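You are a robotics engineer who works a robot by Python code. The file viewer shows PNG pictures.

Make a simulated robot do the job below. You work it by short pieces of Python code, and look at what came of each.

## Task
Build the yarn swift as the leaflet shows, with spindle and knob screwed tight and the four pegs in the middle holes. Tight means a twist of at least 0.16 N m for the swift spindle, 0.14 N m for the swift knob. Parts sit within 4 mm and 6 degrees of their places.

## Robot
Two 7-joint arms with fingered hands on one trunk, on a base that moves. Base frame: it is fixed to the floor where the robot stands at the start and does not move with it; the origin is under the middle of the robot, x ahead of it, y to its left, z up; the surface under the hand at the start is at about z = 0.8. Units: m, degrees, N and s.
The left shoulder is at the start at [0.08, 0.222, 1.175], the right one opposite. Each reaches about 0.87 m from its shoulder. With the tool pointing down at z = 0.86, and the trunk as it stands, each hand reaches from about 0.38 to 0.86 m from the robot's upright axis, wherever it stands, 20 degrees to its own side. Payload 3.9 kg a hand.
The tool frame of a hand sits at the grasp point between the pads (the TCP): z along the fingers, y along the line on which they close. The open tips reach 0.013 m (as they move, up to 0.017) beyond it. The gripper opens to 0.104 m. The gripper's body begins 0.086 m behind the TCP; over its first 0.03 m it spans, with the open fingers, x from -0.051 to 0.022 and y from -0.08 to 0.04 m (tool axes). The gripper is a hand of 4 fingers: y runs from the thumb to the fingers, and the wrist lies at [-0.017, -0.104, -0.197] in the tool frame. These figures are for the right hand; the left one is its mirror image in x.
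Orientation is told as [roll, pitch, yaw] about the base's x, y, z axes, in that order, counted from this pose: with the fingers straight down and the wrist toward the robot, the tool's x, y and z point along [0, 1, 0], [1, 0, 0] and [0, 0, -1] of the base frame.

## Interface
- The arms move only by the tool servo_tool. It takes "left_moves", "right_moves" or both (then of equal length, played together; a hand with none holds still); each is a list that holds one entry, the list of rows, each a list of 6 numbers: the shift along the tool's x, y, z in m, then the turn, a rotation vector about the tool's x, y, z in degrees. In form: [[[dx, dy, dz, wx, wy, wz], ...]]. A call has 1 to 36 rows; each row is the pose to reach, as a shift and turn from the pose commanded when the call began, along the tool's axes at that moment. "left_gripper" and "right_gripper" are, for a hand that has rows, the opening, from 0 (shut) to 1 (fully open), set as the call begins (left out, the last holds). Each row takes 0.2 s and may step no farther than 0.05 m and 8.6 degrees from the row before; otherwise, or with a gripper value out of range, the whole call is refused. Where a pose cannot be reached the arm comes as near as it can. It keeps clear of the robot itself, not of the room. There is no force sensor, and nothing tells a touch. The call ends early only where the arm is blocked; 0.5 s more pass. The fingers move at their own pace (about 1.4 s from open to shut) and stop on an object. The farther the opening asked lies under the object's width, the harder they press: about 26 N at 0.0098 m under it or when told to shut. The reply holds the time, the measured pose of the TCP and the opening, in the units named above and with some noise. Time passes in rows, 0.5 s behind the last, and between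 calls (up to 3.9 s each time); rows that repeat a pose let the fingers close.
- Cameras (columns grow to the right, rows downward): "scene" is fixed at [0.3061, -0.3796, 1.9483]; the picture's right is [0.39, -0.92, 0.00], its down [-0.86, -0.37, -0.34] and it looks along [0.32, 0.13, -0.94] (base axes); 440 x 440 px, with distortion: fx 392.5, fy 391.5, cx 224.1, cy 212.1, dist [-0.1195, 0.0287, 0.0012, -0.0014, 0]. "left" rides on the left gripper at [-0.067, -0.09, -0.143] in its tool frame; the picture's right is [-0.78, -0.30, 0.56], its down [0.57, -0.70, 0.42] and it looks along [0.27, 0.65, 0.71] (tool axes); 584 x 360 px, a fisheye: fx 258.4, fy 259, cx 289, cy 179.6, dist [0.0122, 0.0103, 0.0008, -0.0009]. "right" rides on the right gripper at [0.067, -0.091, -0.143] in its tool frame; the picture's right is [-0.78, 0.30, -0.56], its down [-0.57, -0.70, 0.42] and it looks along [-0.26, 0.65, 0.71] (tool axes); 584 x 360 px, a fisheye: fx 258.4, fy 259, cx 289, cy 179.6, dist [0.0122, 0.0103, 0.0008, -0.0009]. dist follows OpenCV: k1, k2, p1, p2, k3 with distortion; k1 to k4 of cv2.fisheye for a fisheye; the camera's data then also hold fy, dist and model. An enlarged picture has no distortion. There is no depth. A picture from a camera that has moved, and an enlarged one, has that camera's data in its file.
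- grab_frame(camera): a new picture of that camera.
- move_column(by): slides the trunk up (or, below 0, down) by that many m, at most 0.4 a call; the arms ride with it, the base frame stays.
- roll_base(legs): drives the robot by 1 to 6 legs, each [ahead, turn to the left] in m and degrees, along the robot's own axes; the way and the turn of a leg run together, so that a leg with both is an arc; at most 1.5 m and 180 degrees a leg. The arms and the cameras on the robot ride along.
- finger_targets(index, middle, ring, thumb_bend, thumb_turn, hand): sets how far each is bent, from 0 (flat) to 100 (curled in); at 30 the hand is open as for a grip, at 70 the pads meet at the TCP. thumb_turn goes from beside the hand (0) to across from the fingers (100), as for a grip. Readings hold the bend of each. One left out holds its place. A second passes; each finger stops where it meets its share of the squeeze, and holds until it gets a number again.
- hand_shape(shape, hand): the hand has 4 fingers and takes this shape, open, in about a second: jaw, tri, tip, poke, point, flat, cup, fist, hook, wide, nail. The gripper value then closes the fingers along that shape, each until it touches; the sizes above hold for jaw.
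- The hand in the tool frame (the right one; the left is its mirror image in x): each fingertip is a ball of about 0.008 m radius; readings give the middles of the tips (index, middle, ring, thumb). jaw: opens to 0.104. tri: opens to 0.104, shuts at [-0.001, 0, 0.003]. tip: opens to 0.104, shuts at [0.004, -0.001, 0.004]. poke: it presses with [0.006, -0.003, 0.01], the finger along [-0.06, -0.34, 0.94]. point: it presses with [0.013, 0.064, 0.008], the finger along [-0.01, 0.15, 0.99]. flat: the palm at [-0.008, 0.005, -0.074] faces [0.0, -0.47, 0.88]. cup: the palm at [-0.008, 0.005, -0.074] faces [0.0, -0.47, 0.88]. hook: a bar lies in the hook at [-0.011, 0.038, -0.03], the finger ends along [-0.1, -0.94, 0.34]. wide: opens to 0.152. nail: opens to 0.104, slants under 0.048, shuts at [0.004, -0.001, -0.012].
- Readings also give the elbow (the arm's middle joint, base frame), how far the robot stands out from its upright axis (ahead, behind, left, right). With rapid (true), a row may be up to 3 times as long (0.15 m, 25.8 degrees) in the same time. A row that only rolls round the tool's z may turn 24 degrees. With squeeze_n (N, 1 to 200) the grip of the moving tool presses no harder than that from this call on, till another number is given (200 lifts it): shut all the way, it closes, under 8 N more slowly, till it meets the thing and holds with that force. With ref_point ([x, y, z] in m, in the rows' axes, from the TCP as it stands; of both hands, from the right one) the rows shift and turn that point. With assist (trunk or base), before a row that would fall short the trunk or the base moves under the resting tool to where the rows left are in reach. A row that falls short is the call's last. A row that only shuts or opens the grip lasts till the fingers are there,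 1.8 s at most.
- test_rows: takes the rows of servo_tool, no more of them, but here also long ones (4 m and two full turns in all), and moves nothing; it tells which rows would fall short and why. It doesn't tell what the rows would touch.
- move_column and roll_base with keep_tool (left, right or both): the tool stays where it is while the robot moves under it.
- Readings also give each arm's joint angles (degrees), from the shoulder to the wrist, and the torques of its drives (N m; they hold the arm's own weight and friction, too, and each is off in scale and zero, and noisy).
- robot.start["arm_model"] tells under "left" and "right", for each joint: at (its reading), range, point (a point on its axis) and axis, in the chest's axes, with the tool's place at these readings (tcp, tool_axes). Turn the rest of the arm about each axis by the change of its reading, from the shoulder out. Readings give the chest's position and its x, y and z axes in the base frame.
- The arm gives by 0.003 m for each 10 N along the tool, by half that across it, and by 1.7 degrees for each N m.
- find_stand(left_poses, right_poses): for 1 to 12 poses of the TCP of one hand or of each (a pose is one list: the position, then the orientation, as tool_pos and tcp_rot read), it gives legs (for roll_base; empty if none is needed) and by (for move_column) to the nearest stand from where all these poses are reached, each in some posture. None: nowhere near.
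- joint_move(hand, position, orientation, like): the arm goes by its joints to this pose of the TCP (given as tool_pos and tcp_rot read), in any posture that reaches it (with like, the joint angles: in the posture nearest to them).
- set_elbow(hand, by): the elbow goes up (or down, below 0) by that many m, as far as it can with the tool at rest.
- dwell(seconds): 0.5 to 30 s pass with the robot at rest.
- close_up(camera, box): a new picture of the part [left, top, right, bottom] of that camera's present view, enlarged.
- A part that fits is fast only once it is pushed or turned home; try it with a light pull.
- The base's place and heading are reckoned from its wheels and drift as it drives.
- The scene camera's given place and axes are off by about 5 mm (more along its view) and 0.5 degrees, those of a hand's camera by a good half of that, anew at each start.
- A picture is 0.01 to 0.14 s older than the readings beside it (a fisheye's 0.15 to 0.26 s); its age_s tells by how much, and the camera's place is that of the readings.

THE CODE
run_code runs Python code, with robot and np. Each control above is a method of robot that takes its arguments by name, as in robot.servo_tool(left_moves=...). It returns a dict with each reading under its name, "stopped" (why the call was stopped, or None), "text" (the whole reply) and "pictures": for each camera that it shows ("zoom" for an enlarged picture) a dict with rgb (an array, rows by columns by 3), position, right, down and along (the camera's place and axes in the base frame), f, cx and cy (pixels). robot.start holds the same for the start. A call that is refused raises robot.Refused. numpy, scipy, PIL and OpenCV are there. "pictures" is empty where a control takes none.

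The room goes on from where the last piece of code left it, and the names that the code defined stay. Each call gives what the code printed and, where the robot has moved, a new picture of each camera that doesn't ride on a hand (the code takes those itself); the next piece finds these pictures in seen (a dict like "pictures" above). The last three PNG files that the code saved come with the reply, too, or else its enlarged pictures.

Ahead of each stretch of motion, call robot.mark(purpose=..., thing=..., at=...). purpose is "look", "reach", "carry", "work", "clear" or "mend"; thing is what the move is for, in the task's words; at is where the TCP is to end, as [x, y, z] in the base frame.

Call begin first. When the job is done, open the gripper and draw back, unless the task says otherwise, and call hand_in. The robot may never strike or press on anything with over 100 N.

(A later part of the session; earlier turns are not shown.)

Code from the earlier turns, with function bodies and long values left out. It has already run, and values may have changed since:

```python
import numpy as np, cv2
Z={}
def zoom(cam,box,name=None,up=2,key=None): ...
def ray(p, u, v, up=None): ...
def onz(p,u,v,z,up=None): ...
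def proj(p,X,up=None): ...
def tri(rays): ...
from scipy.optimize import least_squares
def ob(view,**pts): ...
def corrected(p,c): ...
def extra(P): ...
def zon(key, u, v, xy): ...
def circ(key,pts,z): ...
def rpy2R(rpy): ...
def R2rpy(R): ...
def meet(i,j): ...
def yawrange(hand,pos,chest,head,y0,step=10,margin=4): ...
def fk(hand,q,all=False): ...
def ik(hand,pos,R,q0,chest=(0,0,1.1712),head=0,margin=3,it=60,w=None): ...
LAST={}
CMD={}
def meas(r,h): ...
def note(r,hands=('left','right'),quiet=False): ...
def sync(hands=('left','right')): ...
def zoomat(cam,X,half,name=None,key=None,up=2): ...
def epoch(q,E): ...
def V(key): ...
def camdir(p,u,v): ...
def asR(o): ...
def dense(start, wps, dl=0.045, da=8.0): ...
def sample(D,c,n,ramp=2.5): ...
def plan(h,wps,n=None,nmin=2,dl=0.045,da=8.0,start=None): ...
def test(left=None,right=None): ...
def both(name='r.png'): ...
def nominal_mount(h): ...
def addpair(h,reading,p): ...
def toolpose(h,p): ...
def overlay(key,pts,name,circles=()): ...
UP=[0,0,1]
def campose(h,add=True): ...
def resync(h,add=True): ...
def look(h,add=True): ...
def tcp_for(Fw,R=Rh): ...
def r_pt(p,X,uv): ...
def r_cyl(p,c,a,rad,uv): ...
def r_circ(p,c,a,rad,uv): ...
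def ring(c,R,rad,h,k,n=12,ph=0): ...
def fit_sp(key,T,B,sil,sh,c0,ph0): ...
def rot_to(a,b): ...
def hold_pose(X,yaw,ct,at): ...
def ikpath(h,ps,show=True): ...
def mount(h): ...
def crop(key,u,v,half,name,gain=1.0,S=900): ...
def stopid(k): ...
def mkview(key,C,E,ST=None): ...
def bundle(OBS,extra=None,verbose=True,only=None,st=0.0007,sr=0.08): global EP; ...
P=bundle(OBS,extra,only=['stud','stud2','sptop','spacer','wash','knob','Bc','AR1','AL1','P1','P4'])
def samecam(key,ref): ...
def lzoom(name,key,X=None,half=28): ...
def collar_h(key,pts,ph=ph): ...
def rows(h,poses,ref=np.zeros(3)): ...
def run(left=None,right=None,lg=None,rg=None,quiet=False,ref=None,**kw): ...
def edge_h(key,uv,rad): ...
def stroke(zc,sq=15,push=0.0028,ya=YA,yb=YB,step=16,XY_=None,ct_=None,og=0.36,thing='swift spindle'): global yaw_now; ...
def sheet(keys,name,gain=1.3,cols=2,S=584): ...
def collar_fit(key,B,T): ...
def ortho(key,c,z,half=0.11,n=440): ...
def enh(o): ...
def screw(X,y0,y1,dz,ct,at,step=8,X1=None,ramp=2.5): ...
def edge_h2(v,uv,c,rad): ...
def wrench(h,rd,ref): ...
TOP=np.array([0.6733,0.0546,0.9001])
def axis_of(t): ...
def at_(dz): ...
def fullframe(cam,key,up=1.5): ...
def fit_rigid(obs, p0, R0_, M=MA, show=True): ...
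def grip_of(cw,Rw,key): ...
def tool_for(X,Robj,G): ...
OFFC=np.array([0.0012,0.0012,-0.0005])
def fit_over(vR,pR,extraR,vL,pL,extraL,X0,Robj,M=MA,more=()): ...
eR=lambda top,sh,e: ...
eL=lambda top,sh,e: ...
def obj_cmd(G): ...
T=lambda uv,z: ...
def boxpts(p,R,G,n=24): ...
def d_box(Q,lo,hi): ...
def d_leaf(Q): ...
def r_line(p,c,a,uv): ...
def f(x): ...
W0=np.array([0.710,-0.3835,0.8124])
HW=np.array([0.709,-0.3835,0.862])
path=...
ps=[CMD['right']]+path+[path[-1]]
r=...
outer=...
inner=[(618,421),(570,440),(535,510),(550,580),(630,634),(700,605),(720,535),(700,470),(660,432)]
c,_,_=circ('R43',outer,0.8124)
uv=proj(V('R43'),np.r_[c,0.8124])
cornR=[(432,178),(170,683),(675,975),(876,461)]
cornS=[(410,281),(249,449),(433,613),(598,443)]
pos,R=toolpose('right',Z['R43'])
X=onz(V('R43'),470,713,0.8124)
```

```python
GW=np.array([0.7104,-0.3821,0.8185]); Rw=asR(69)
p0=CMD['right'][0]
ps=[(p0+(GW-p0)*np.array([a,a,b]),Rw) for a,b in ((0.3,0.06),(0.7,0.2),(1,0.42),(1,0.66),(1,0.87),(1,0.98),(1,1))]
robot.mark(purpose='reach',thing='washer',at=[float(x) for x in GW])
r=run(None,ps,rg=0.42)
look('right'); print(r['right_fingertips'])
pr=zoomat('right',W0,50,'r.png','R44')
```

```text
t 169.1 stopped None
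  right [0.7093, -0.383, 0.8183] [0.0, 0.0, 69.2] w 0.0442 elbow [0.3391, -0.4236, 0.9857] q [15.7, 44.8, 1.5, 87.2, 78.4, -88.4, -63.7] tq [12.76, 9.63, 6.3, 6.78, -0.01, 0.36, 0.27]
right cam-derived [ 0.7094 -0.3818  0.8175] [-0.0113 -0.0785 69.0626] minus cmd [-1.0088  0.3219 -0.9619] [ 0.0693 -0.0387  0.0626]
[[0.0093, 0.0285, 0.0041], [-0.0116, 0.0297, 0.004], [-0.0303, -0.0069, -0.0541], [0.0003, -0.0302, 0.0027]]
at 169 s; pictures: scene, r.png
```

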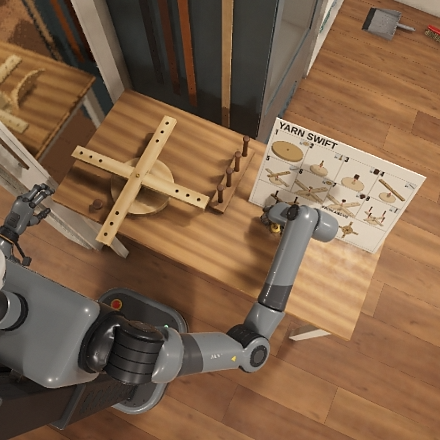

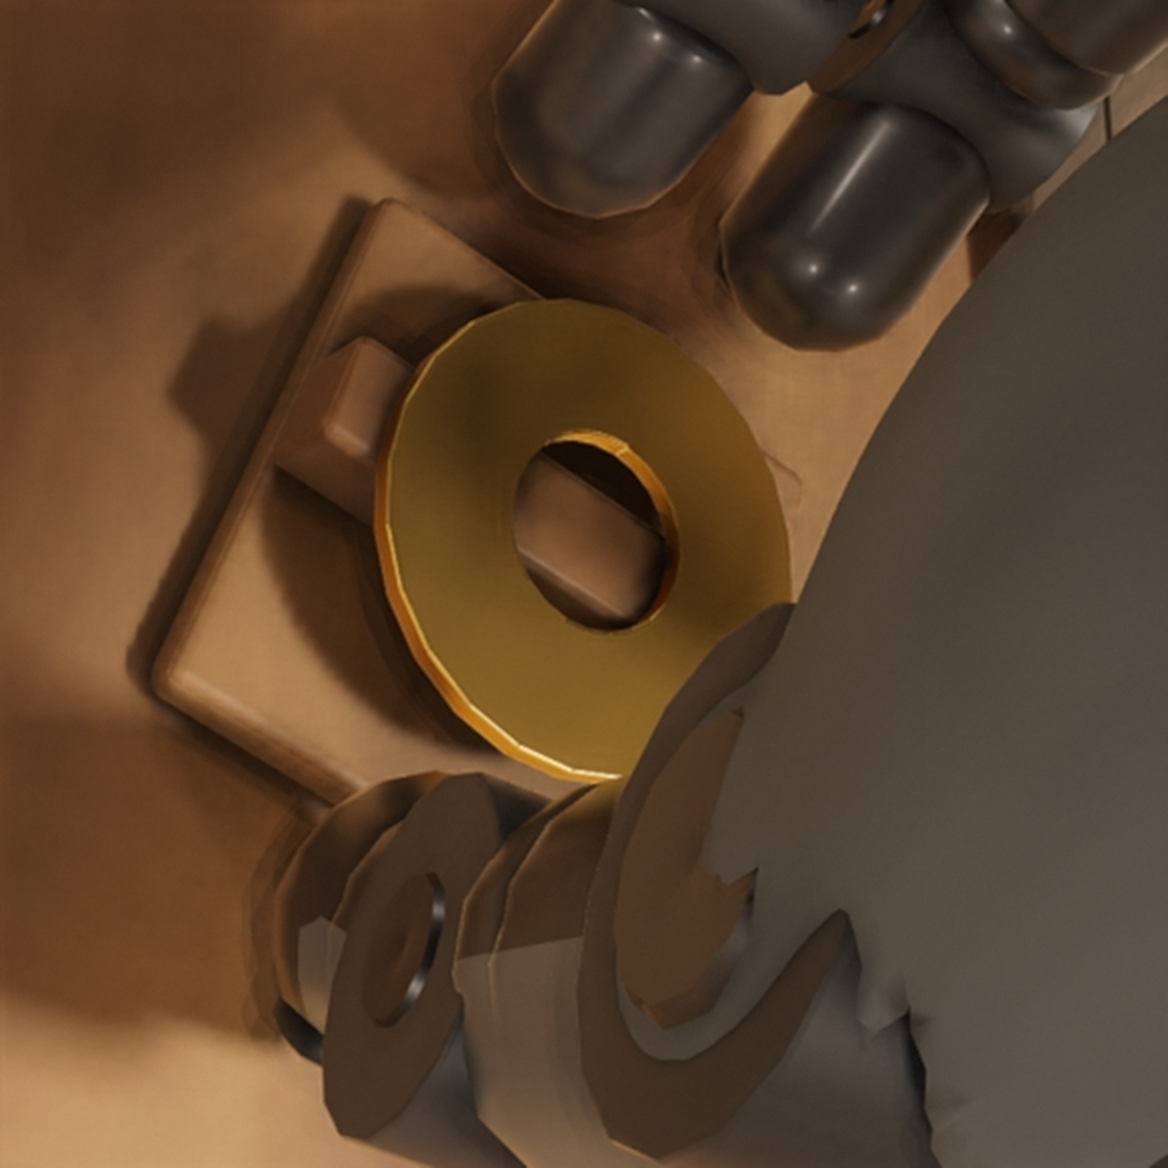

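```python
outer44=[(556,299),(475,320),(405,402),(386,480),(390,560),(420,640),(470,707),(560,768),(790,560),(770,470),(735,405),(680,346),(620,311)]
inner44=[(580,430),(535,452),(513,510),(525,570),(560,615),(610,632),(660,608),(679,550),(665,490),(628,442)]
for z in (0.810,0.8124,0.815):
    print(z,circ('R44',outer44,z),circ('R44',inner44,z))
c4,_,_=circ('R44',outer44,0.8124); uv4=proj(V('R44'),np.r_[c4,0.8124])
X,e=tri([ray(V('R43'),*uv),ray(V('R44'),*uv4)]); print('tri',X,e)
pos,R=toolpose('right',Z['R44'])
print('washer in tool',R.T@(np.r_[c4,0.8124]-pos))
ft=np.array(LAST['right_fingertips'])
overlay('R44',[np.r_[c4,0.8124]],'o.png',circles=[(pos+R@f,None,0.008) for f in ft[[0,1,3]]]+[(np.r_[c4,0.8124],[0,0,1],0.0159)])
```

```text
0.81 (array([ 0.7124, -0.3813]), np.float64(0.016161275418186995), np.float64(5.395659616860598e-05)) (array([ 0.7125, -0.3812]), np.float64(0.006756319155968415), np.float64(0.00011121482688419303))
0.8124 (array([ 0.7108, -0.3822]), np.float64(0.015905343855102505), np.float64(5.310213415126997e-05)) (array([ 0.7109, -0.3822]), np.float64(0.006649325414586163), np.float64(0.00010945361783684737))
0.815 (array([ 0.7091, -0.3833]), np.float64(0.015628084661726074), np.float64(5.217646696576045e-05)) (array([ 0.7092, -0.3832]), np.float64(0.006533415528120995), np.float64(0.00010754564136882569))
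tri [ 0.7112 -0.3819  0.8117] [8.114502235547404e-05, 8.114502235568262e-05]
washer in tool [-0.0015  0.0001  0.0051]
at 169 s; pictures: o.png
```

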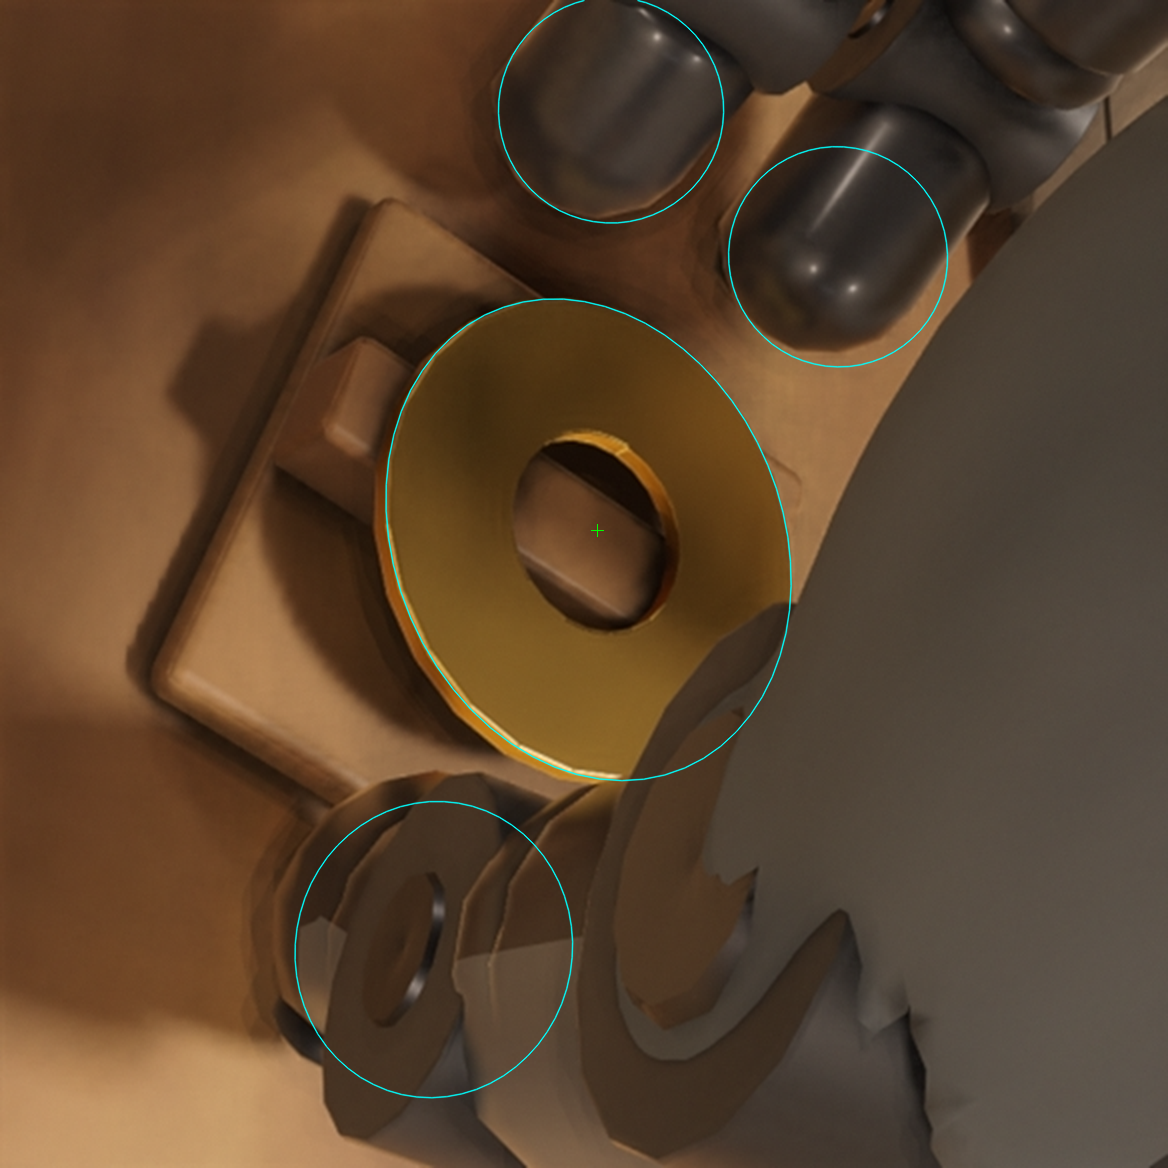

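```python
G2=GW+[0.0003,0,-0.0016]
robot.mark(purpose='reach',thing='washer',at=[float(x) for x in G2])
r=run(None,[(G2,Rw),(G2,Rw)],rg=0,squeeze_n=6)
print(r['right_fingertips'])
pr=zoomat('right',W0,50,'r.png','R45')
look('right')
```

```text
t 169.9 stopped None
  right [0.7107, -0.3824, 0.8168] [0.0, 0.0, 69.1] w 0.0303 elbow [0.3435, -0.4222, 0.9869] q [15.9, 44.7, 1.3, 86.8, 78.3, -88.2, -63.9] tq [12.83, 9.74, 6.17, 6.69, 0.01, 0.36, 0.2]
[[0.0085, 0.0222, 0.0036], [-0.0109, 0.0209, 0.0032], [-0.0303, -0.0069, -0.0541], [-0.0004, -0.0242, 0.003]]
right cam-derived [ 0.7115 -0.382   0.8172] [ 0.0578 -0.0562 69.0656] minus cmd [0.8069 0.1367 0.3218] [0.0732 0.0338 0.0656]
at 170 s; pictures: scene, r.png
```

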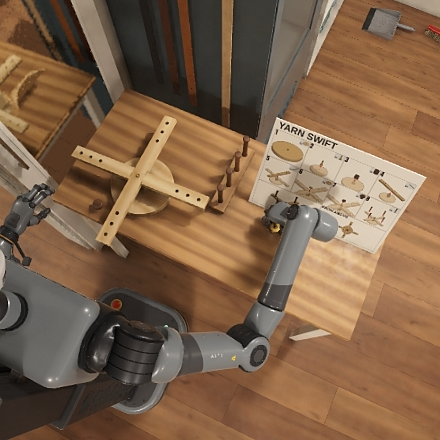

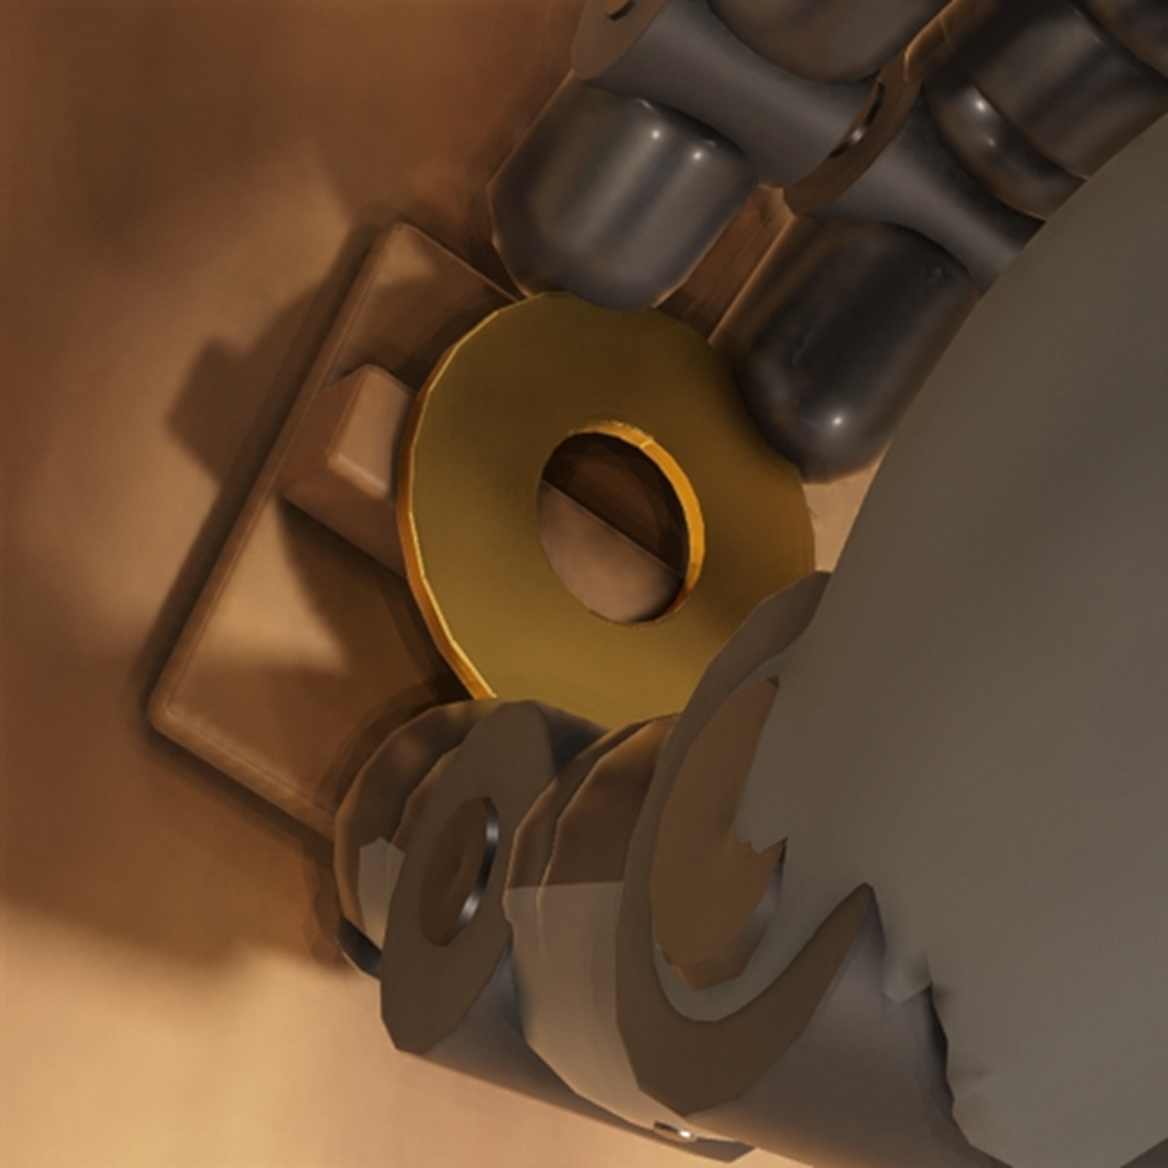

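```python
cw=np.array([-0.001,0.0,0.0045])   # washer top centre in the tool
Rp=asR(58)
Xw=np.array([TOP[0],TOP[1],0.908])+OFFC
pw=Xw-Rp@cw
p0=CMD['right'][0]
first=[(p0+[0,0,0.003],Rw),(p0+[0,0,0.011],Rw),(p0+[0,0,0.026],Rw)]
path=first+plan('right',[(p0+[-0.004,0.012,0.075],68),([0.695,-0.31,0.955],66),([0.685,-0.20,0.972],63),([0.678,-0.06,0.965],60),(pw+[0,-0.015,0.028],58),(pw+[0,0,0.008],58)],start=first[-1],dl=0.04)+[(pw+[0,0,0.001],Rp),(pw,Rp)]
for q in path: print(np.round(q[0],4),np.round(R2rpy(q[1]),1))
t=test(None,path)
if 'every row is in reach' in t['text']:
    robot.mark(purpose='carry',thing='washer',at=[float(x) for x in pw])
    r=run(None,path); print(r['right_fingertips'])
    look('right')
    pr=zoomat('right',TOP+[0,0,0.004],45,'r.png','R46')
    pl=zoomat('left',TOP+[0,0,0.0],28,'l.png','L46')
    p=zoomat('scene',W0,22,'s.png','S46')
```

```text
[ 0.7107 -0.3821  0.8199] [ 0.  0. 69.]
[ 0.7107 -0.3821  0.8279] [ 0.  0. 69.]
[ 0.7107 -0.3821  0.8429] [ 0.  0. 69.]
[ 0.7101 -0.3813  0.8533] [ 0.   0.  68.8]
[ 0.7082 -0.3754  0.8775] [ 0.   0.  68.3]
[ 0.7041 -0.3596  0.9114] [ 0.   0.  67.5]
[ 0.699  -0.3351  0.9395] [ 0.   0.  66.7]
[ 0.694  -0.3026  0.9573] [ 0.   0.  65.8]
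[ 0.6902 -0.266   0.9657] [ 0.   0.  64.7]
[ 0.687  -0.2287  0.9707] [ 0.   0.  63.7]
[ 0.6844 -0.1911  0.972 ] [ 0.   0.  62.8]
[ 0.6823 -0.1534  0.971 ] [ 0.   0.  61.9]
[ 0.6805 -0.1158  0.9692] [ 0.   0.  61.1]
[ 0.6788 -0.0782  0.9665] [ 0.   0.  60.4]
[ 0.6771 -0.0406  0.9628] [ 0.   0.  59.6]
[ 0.6752 -0.0036  0.9561] [ 0.   0.  58.7]
[0.6738 0.0324 0.9448] [ 0.   0.  58.1]
[0.6737 0.0514 0.9292] [ 0.  0. 58.]
[0.6737 0.0563 0.92  ] [ 0.  0. 58.]
[0.6737 0.0563 0.913 ] [ 0.  0. 58.]
[0.6737 0.0563 0.912 ] [ 0.  0. 58.]
TEST every row is in reach
right fingertips at the last pose, as now bent (base frame): [[0.676, 0.076, 0.908], [0.693, 0.066, 0.908], [0.695, 0.034, 0.966], [0.661, 0.036, 0.909]]
t 174.7 stopped None
  right [0.6722, 0.0561, 0.9112] [0.0, 0.0, 57.9] w 0.0249 elbow [0.4355, -0.2963, 0.9637] q [35.5, 22.5, -42.3, 114.5, 40.8, -80.8, 8.6] tq [13.43, -1.05, 5.78, 6.84, -0.75, 0.74, 0.23]
[[0.0081, 0.0197, 0.0042], [-0.0114, 0.0187, 0.0044], [-0.0305, -0.0052, -0.0618], [0.0004, -0.0217, 0.0029]]
right cam-derived [0.6729 0.0572 0.9117] [ 0.1639 -0.0173 57.9492] minus cmd [-0.7972  0.8987 -0.2636] [ 0.1016  0.1298 -0.0507]
at 175 s; pictures: scene, r.png, l.png, s.png
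```

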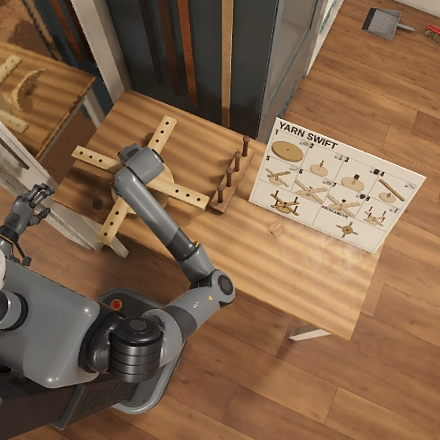

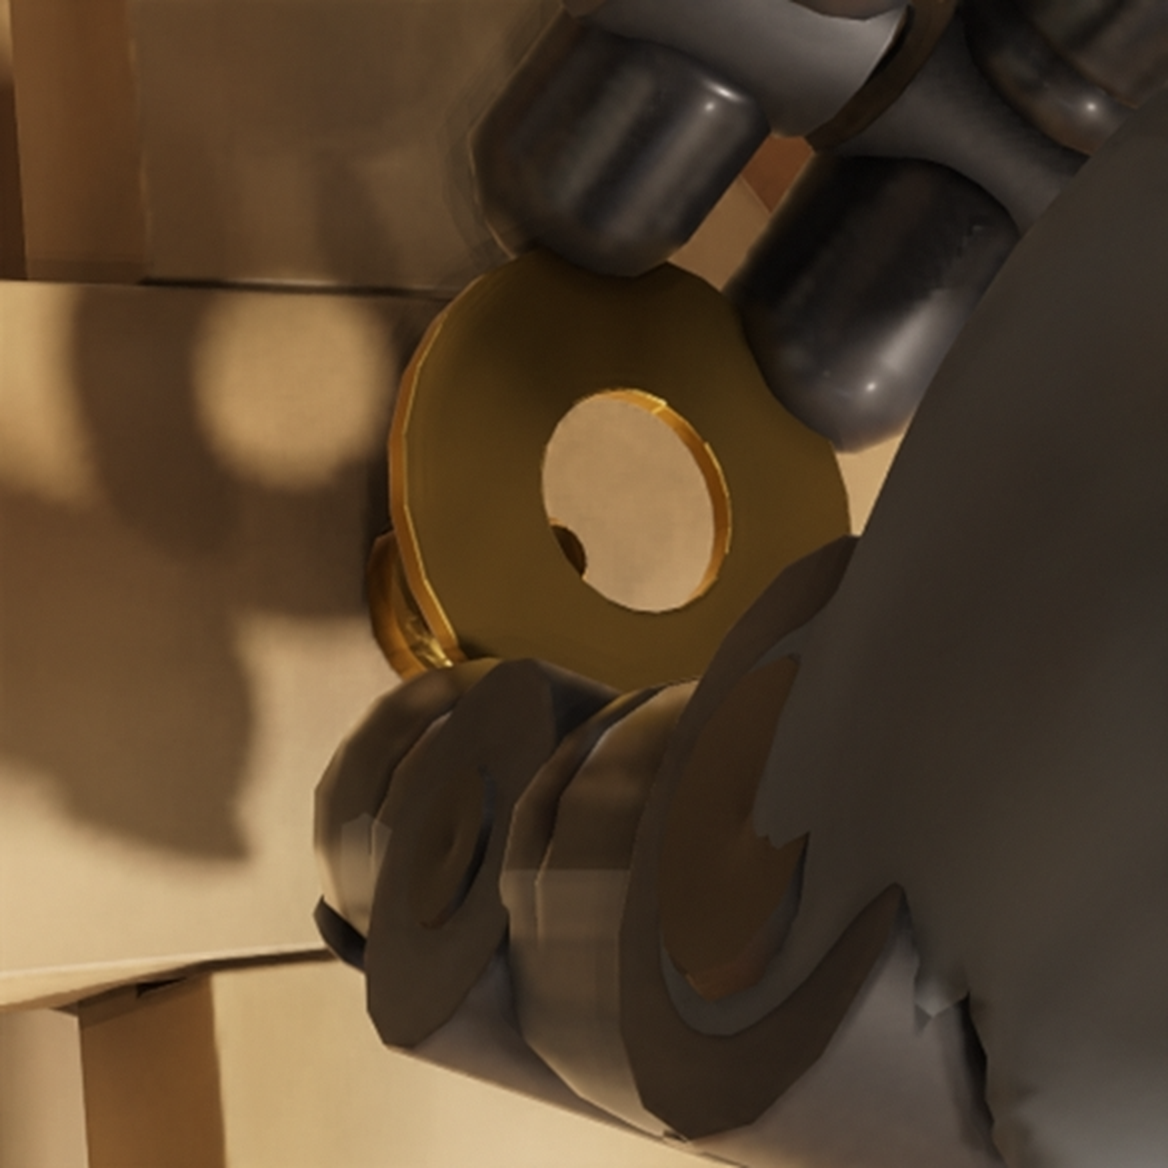

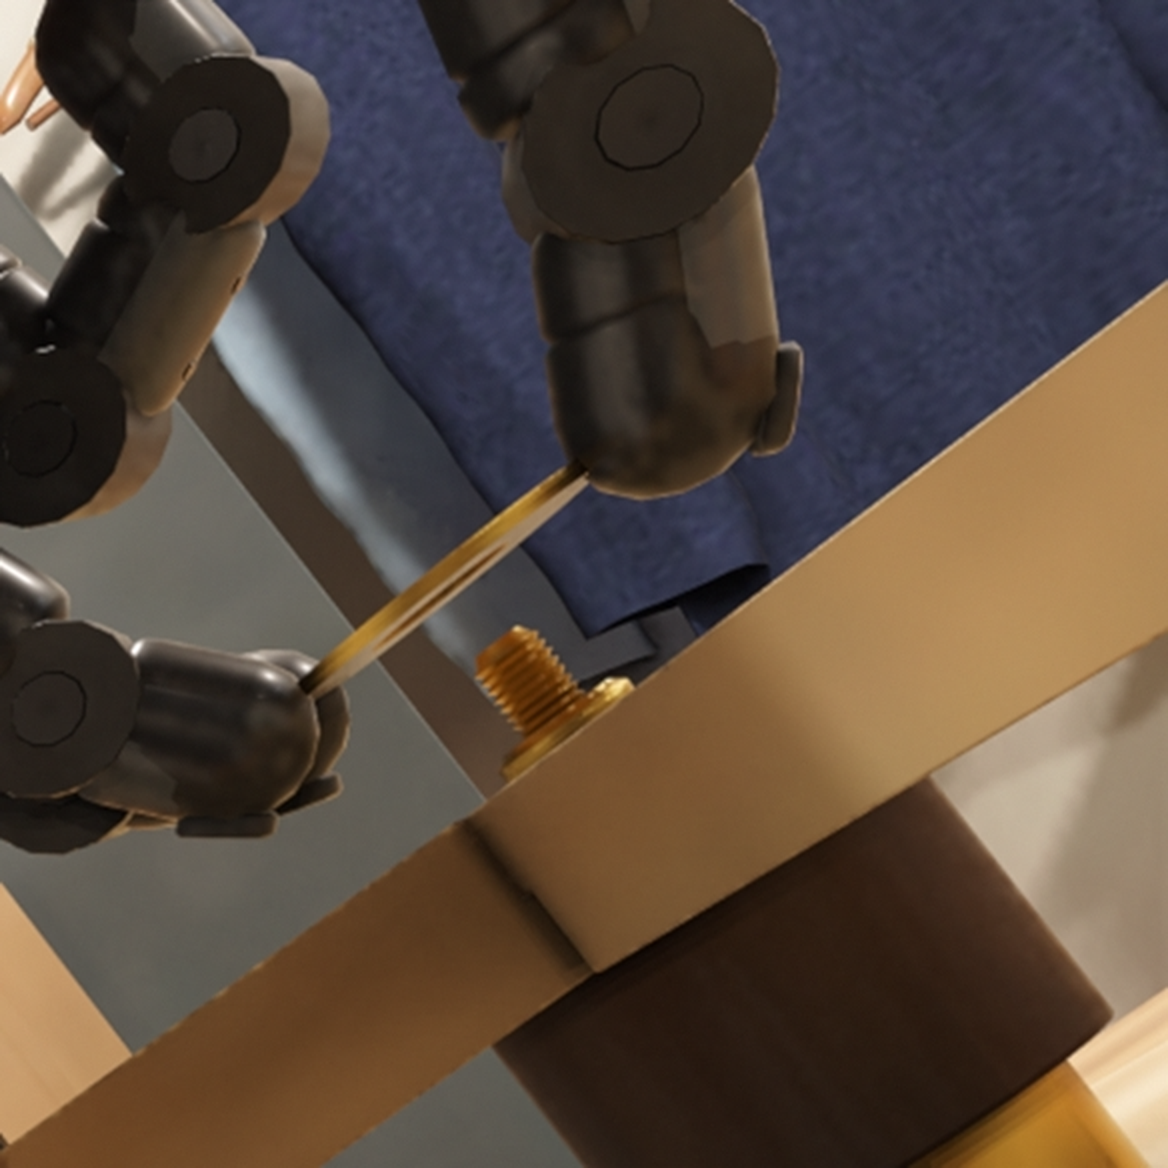

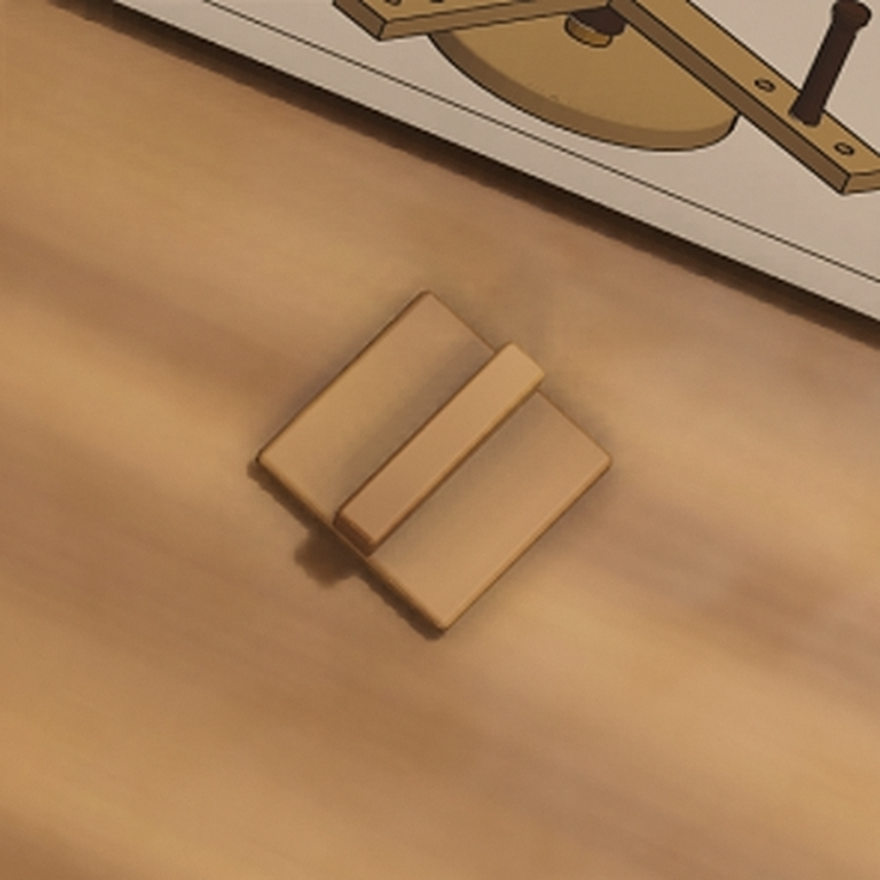

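```python
crop('R46',560,550,90,'c1.png',gain=2.2)
crop('L46',480,620,180,'c2.png',gain=1.3)
```

```text
at 175 s; pictures: c1.png, c2.png
```

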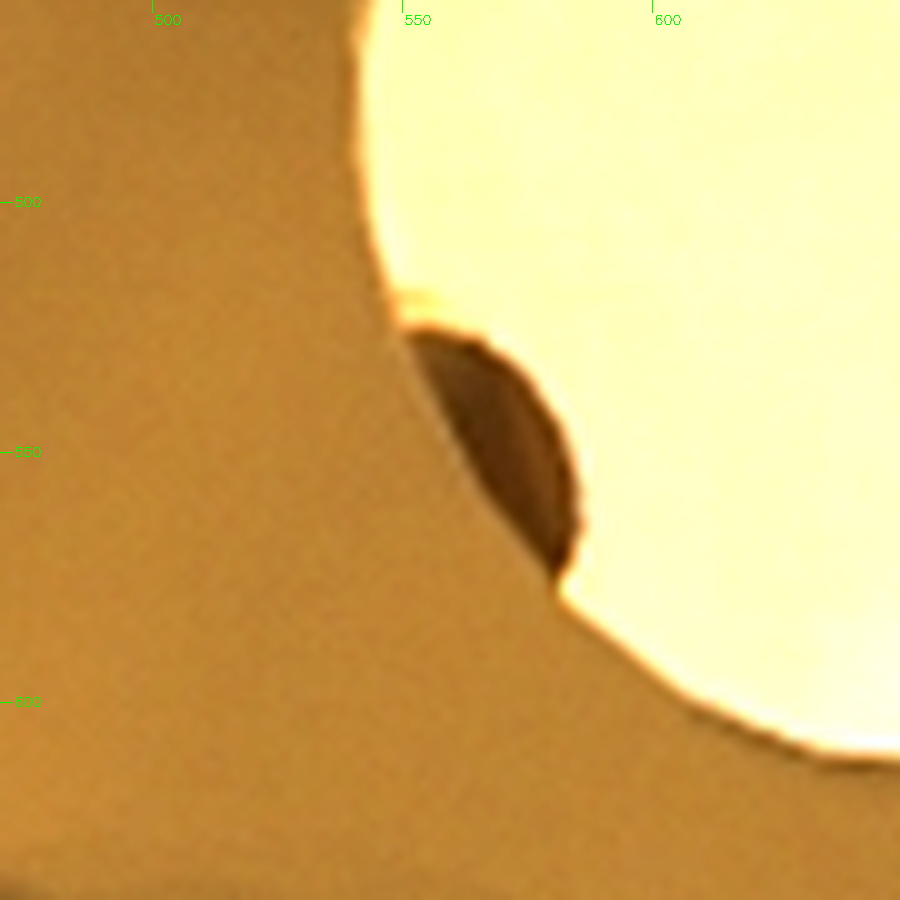

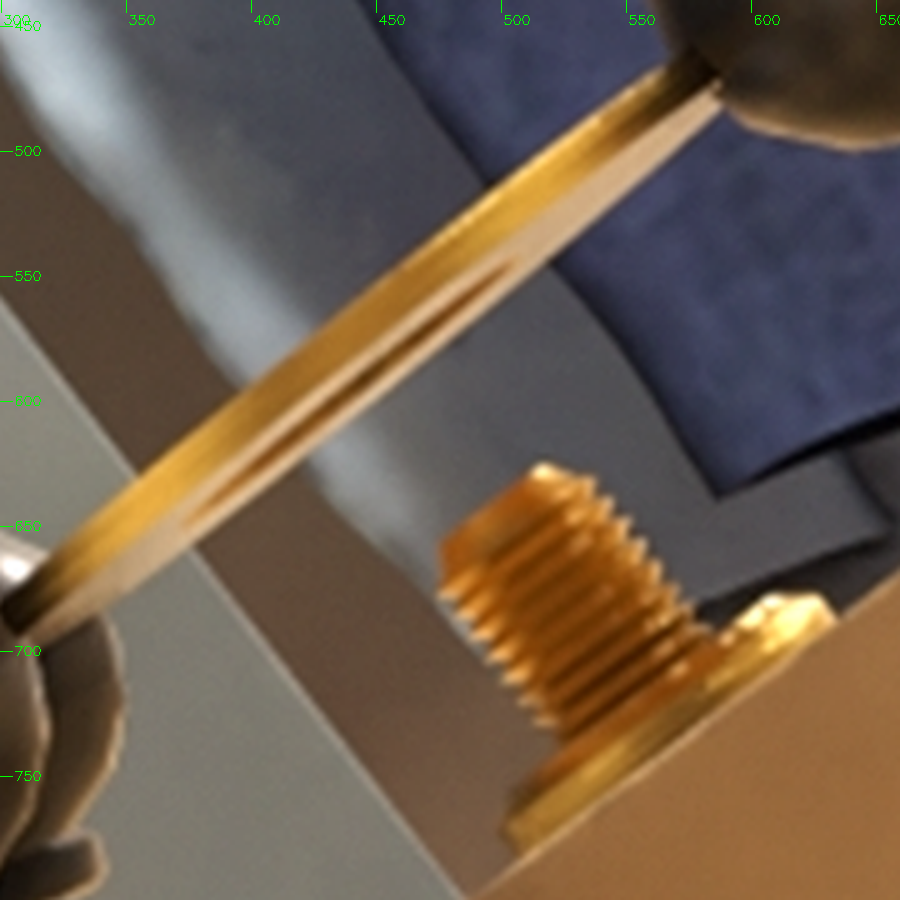

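```python
vR,vL=V('R46'),V('L46')
inn=[(615,388),(565,412),(541,475),(549,520),(565,556),(590,586),(650,612),(705,595),(729,540),(722,470),(690,425),(655,396)]
out=[(535,252),(470,290),(420,360),(403,440),(410,545),(450,640),(850,520),(835,450),(720,295),(670,263)]
def f(x):
    c=x[:3]; a=np.r_[x[3:5],1]; a/=np.linalg.norm(a); top=x[5:8]; dl=x[8:11]; o=[]
    for q in inn: o+=r_circ(vR,c,a,0.00668,q)
    for q in out: o+=r_circ(vR,c,a,0.0159,q)
    o+=r_pt(vL,c+dl-a*0.0016,(439,596.5))
    e=np.cross(a,c-vL['position']); e/=np.linalg.norm(e)
    s=1 if proj(vL,c+e*0.01)[0]>proj(vL,c)[0] else -1
    o+=r_pt(vL,c+dl-a*0.0016+s*e*0.00668,(506,543))+r_pt(vL,c+dl-a*0.0016-s*e*0.00668,(372,650))
    o+=r_pt(vL,top+dl,(495,641))
    for q in [(565,528),(577,538),(584,552)]: o+=r_circ(vR,top,UP,0.0022,q)
    for q in [(367,590),(370,560),(380,538),(375,635),(402,675)]: o+=r_circ(vR,top-[0,0,0.0116],UP,0.0066,q)
    return np.r_[np.array(o)/0.15,dl/0.002]
s=least_squares(f,np.r_[TOP+[0,0,0.007],0,0,TOP,0,0,0],x_scale=0.001,loss='soft_l1'); x=s.x
print(np.round(s.fun,1)); print('washer',x[:3],'tilt',np.degrees(x[3:5]),'top',x[5:8],'dl',x[8:]*1000,'rel',(x[:3]-x[5:8])*1000)
pos,R=toolpose('right',Z['R46']); print('in tool',R.T@(x[:3]-pos))
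```

```text
[ 0.9  0.2 -0.1 -0.9 -0.6 -0.4 -0.2  1.1 -0.   0.8 -0.3  1.  -0.  -0.4
  0.2 -0.3  1.1  1.5 -0.7 -0.  -1.  -0.   0.2  0.5  0.1 -0.8 -1.6  0.3
  0.8  1.6 -0.1 -0.2 -0.5 -0.4 -1.4 -0.7 -0.2 -0.3  0.2 -0.1 -0.2 -1.
  0.5 -0.2  1.4]
washer [0.6748 0.0567 0.907 ] tilt [-0.2568  1.4762] top [0.674  0.0555 0.8988] dl [ 1.0775 -0.3861  2.8088] rel [0.8061 1.2426 8.183 ]
in tool [-0.0019  0.0006  0.0047]
at 175 s; pictures: none, as the robot has not moved
```

```python
p0,Rr=CMD['right']
d=np.array([-0.0008,-0.0012,-0.0088])
ps=[(p0+d*np.array([a,a,b]),Rr) for a,b in ((0.7,0.2),(1,0.55),(1,0.88),(1,1),(1,1))]
robot.mark(purpose='carry',thing='washer',at=[float(x) for x in ps[-1][0]])
r=run(None,ps); look('right')
pr=zoomat('right',TOP+[0,0,-0.002],35,'r.png','R47')
pl=zoomat('left',TOP+[0,0,0.0],28,'l.png','L47')
```

```text
t 175.8 stopped None
  right [0.6714, 0.0549, 0.9028] [0.0, 0.0, 57.9] w 0.0249 elbow [0.4322, -0.2994, 0.9619] q [34.6, 22.8, -42.8, 114.4, 40.2, -79.8, 8.3] tq [13.52, -0.77, 5.87, 6.48, -0.77, 0.81, 0.2]
right cam-derived [0.6731 0.055  0.9038] [ 0.0799  0.0163 57.8732] minus cmd [ 0.2912 -0.1232  0.5808] [ 0.0286  0.0764 -0.1268]
at 176 s; pictures: scene, r.png, l.png
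```

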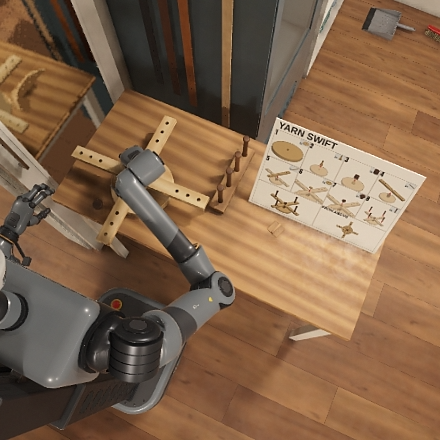

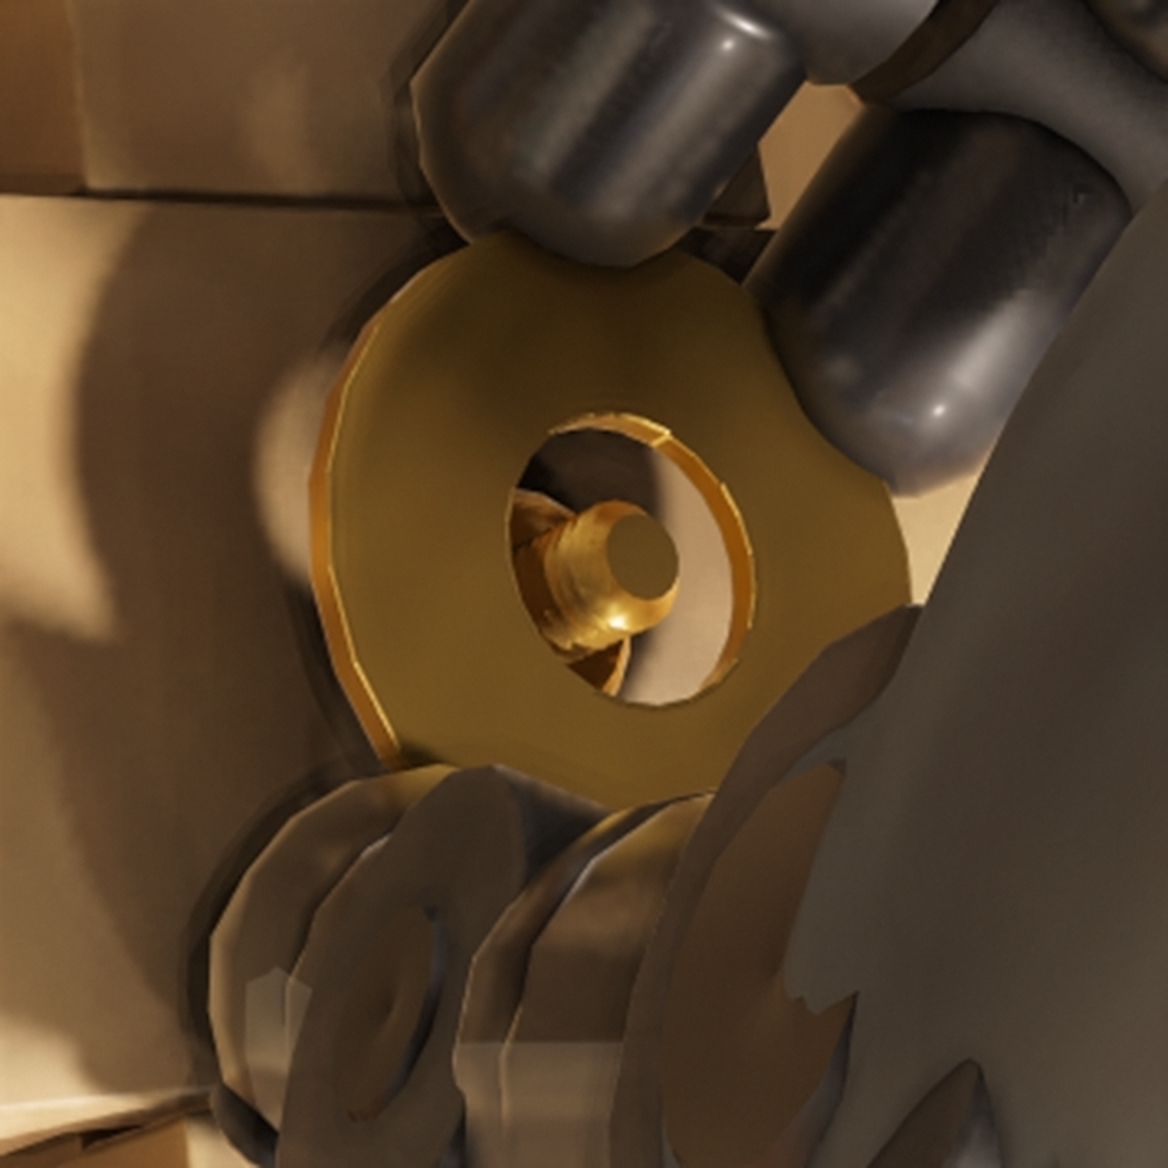

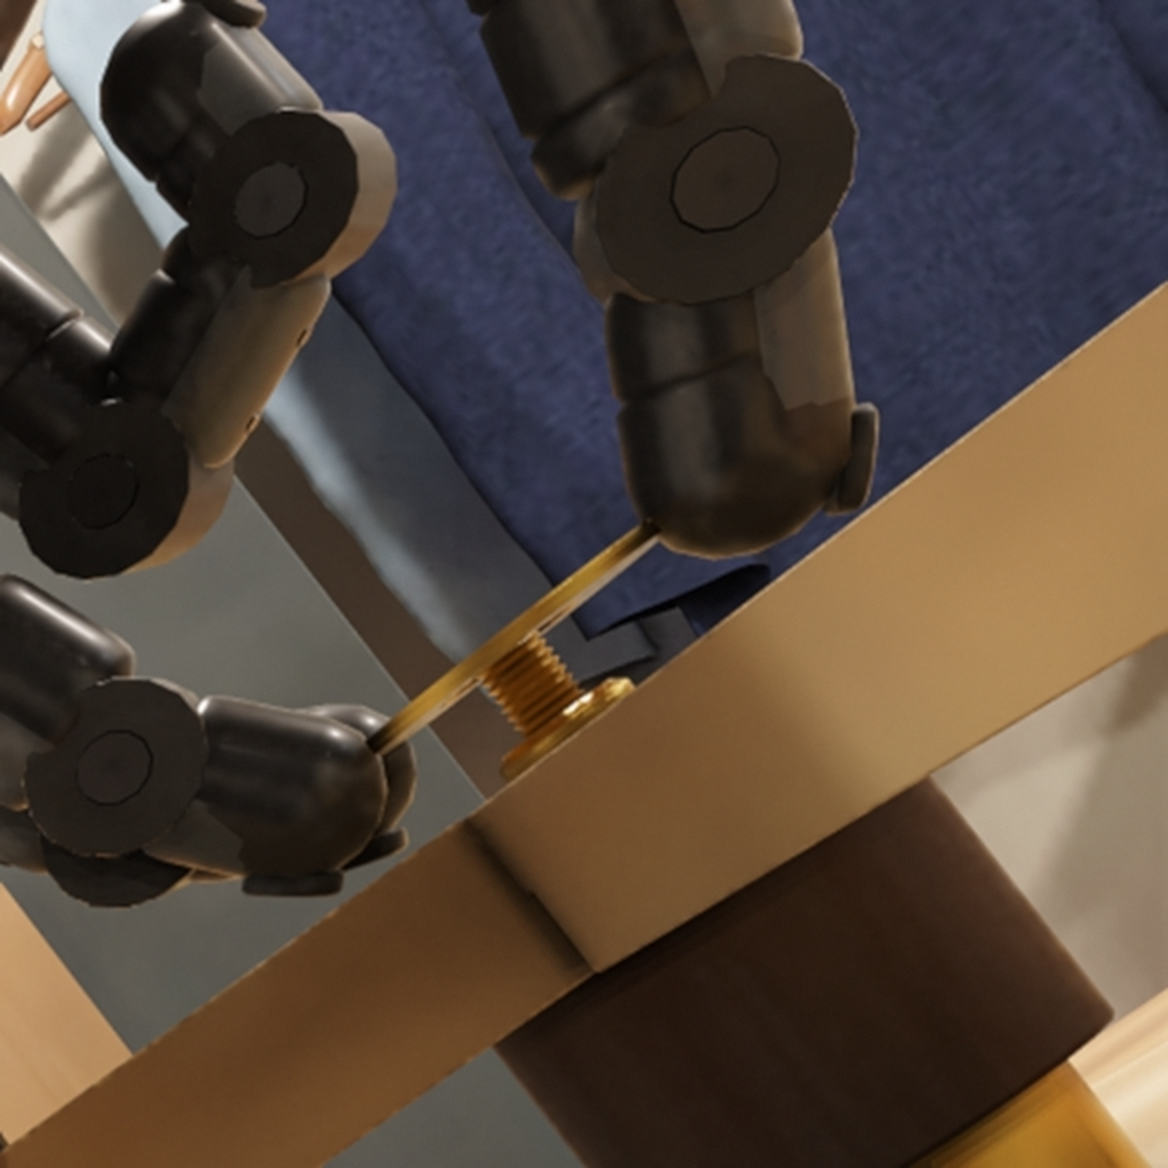

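```python
p0,Rr=CMD['right']
p1=p0+[0,0,-0.0022]
robot.mark(purpose='carry',thing='washer',at=[float(x) for x in p1])
r=run(None,[(p0+[0,0,-0.0014],Rr),(p1,Rr)],quiet=True)
robot.mark(purpose='clear',thing='washer',at=[float(x) for x in p1])
r=run(None,[(p1,Rr)],rg=0.40); look('right')
pr=zoomat('right',TOP+[0,0,-0.008],45,'r.png','R48')
pl=zoomat('left',TOP+[0,0,-0.004],28,'l.png','L48')
```

```text
t 178.2 stopped None
  right [0.6716, 0.0542, 0.9024] [0.0, -0.1, 57.9] w 0.0463 elbow [0.4285, -0.2985, 0.959] q [34.5, 22.8, -42.9, 114.3, 40.1, -79.5, 8.2] tq [12.36, -0.15, 4.87, 5.7, -0.56, 0.49, 0.17]
right cam-derived [0.6721 0.0533 0.9035] [ 0.0712 -0.1295 57.8651] minus cmd [-0.791  -1.8415  2.5228] [ 0.1475 -0.0084 -0.1348]
at 178 s; pictures: scene, r.png, l.png
```

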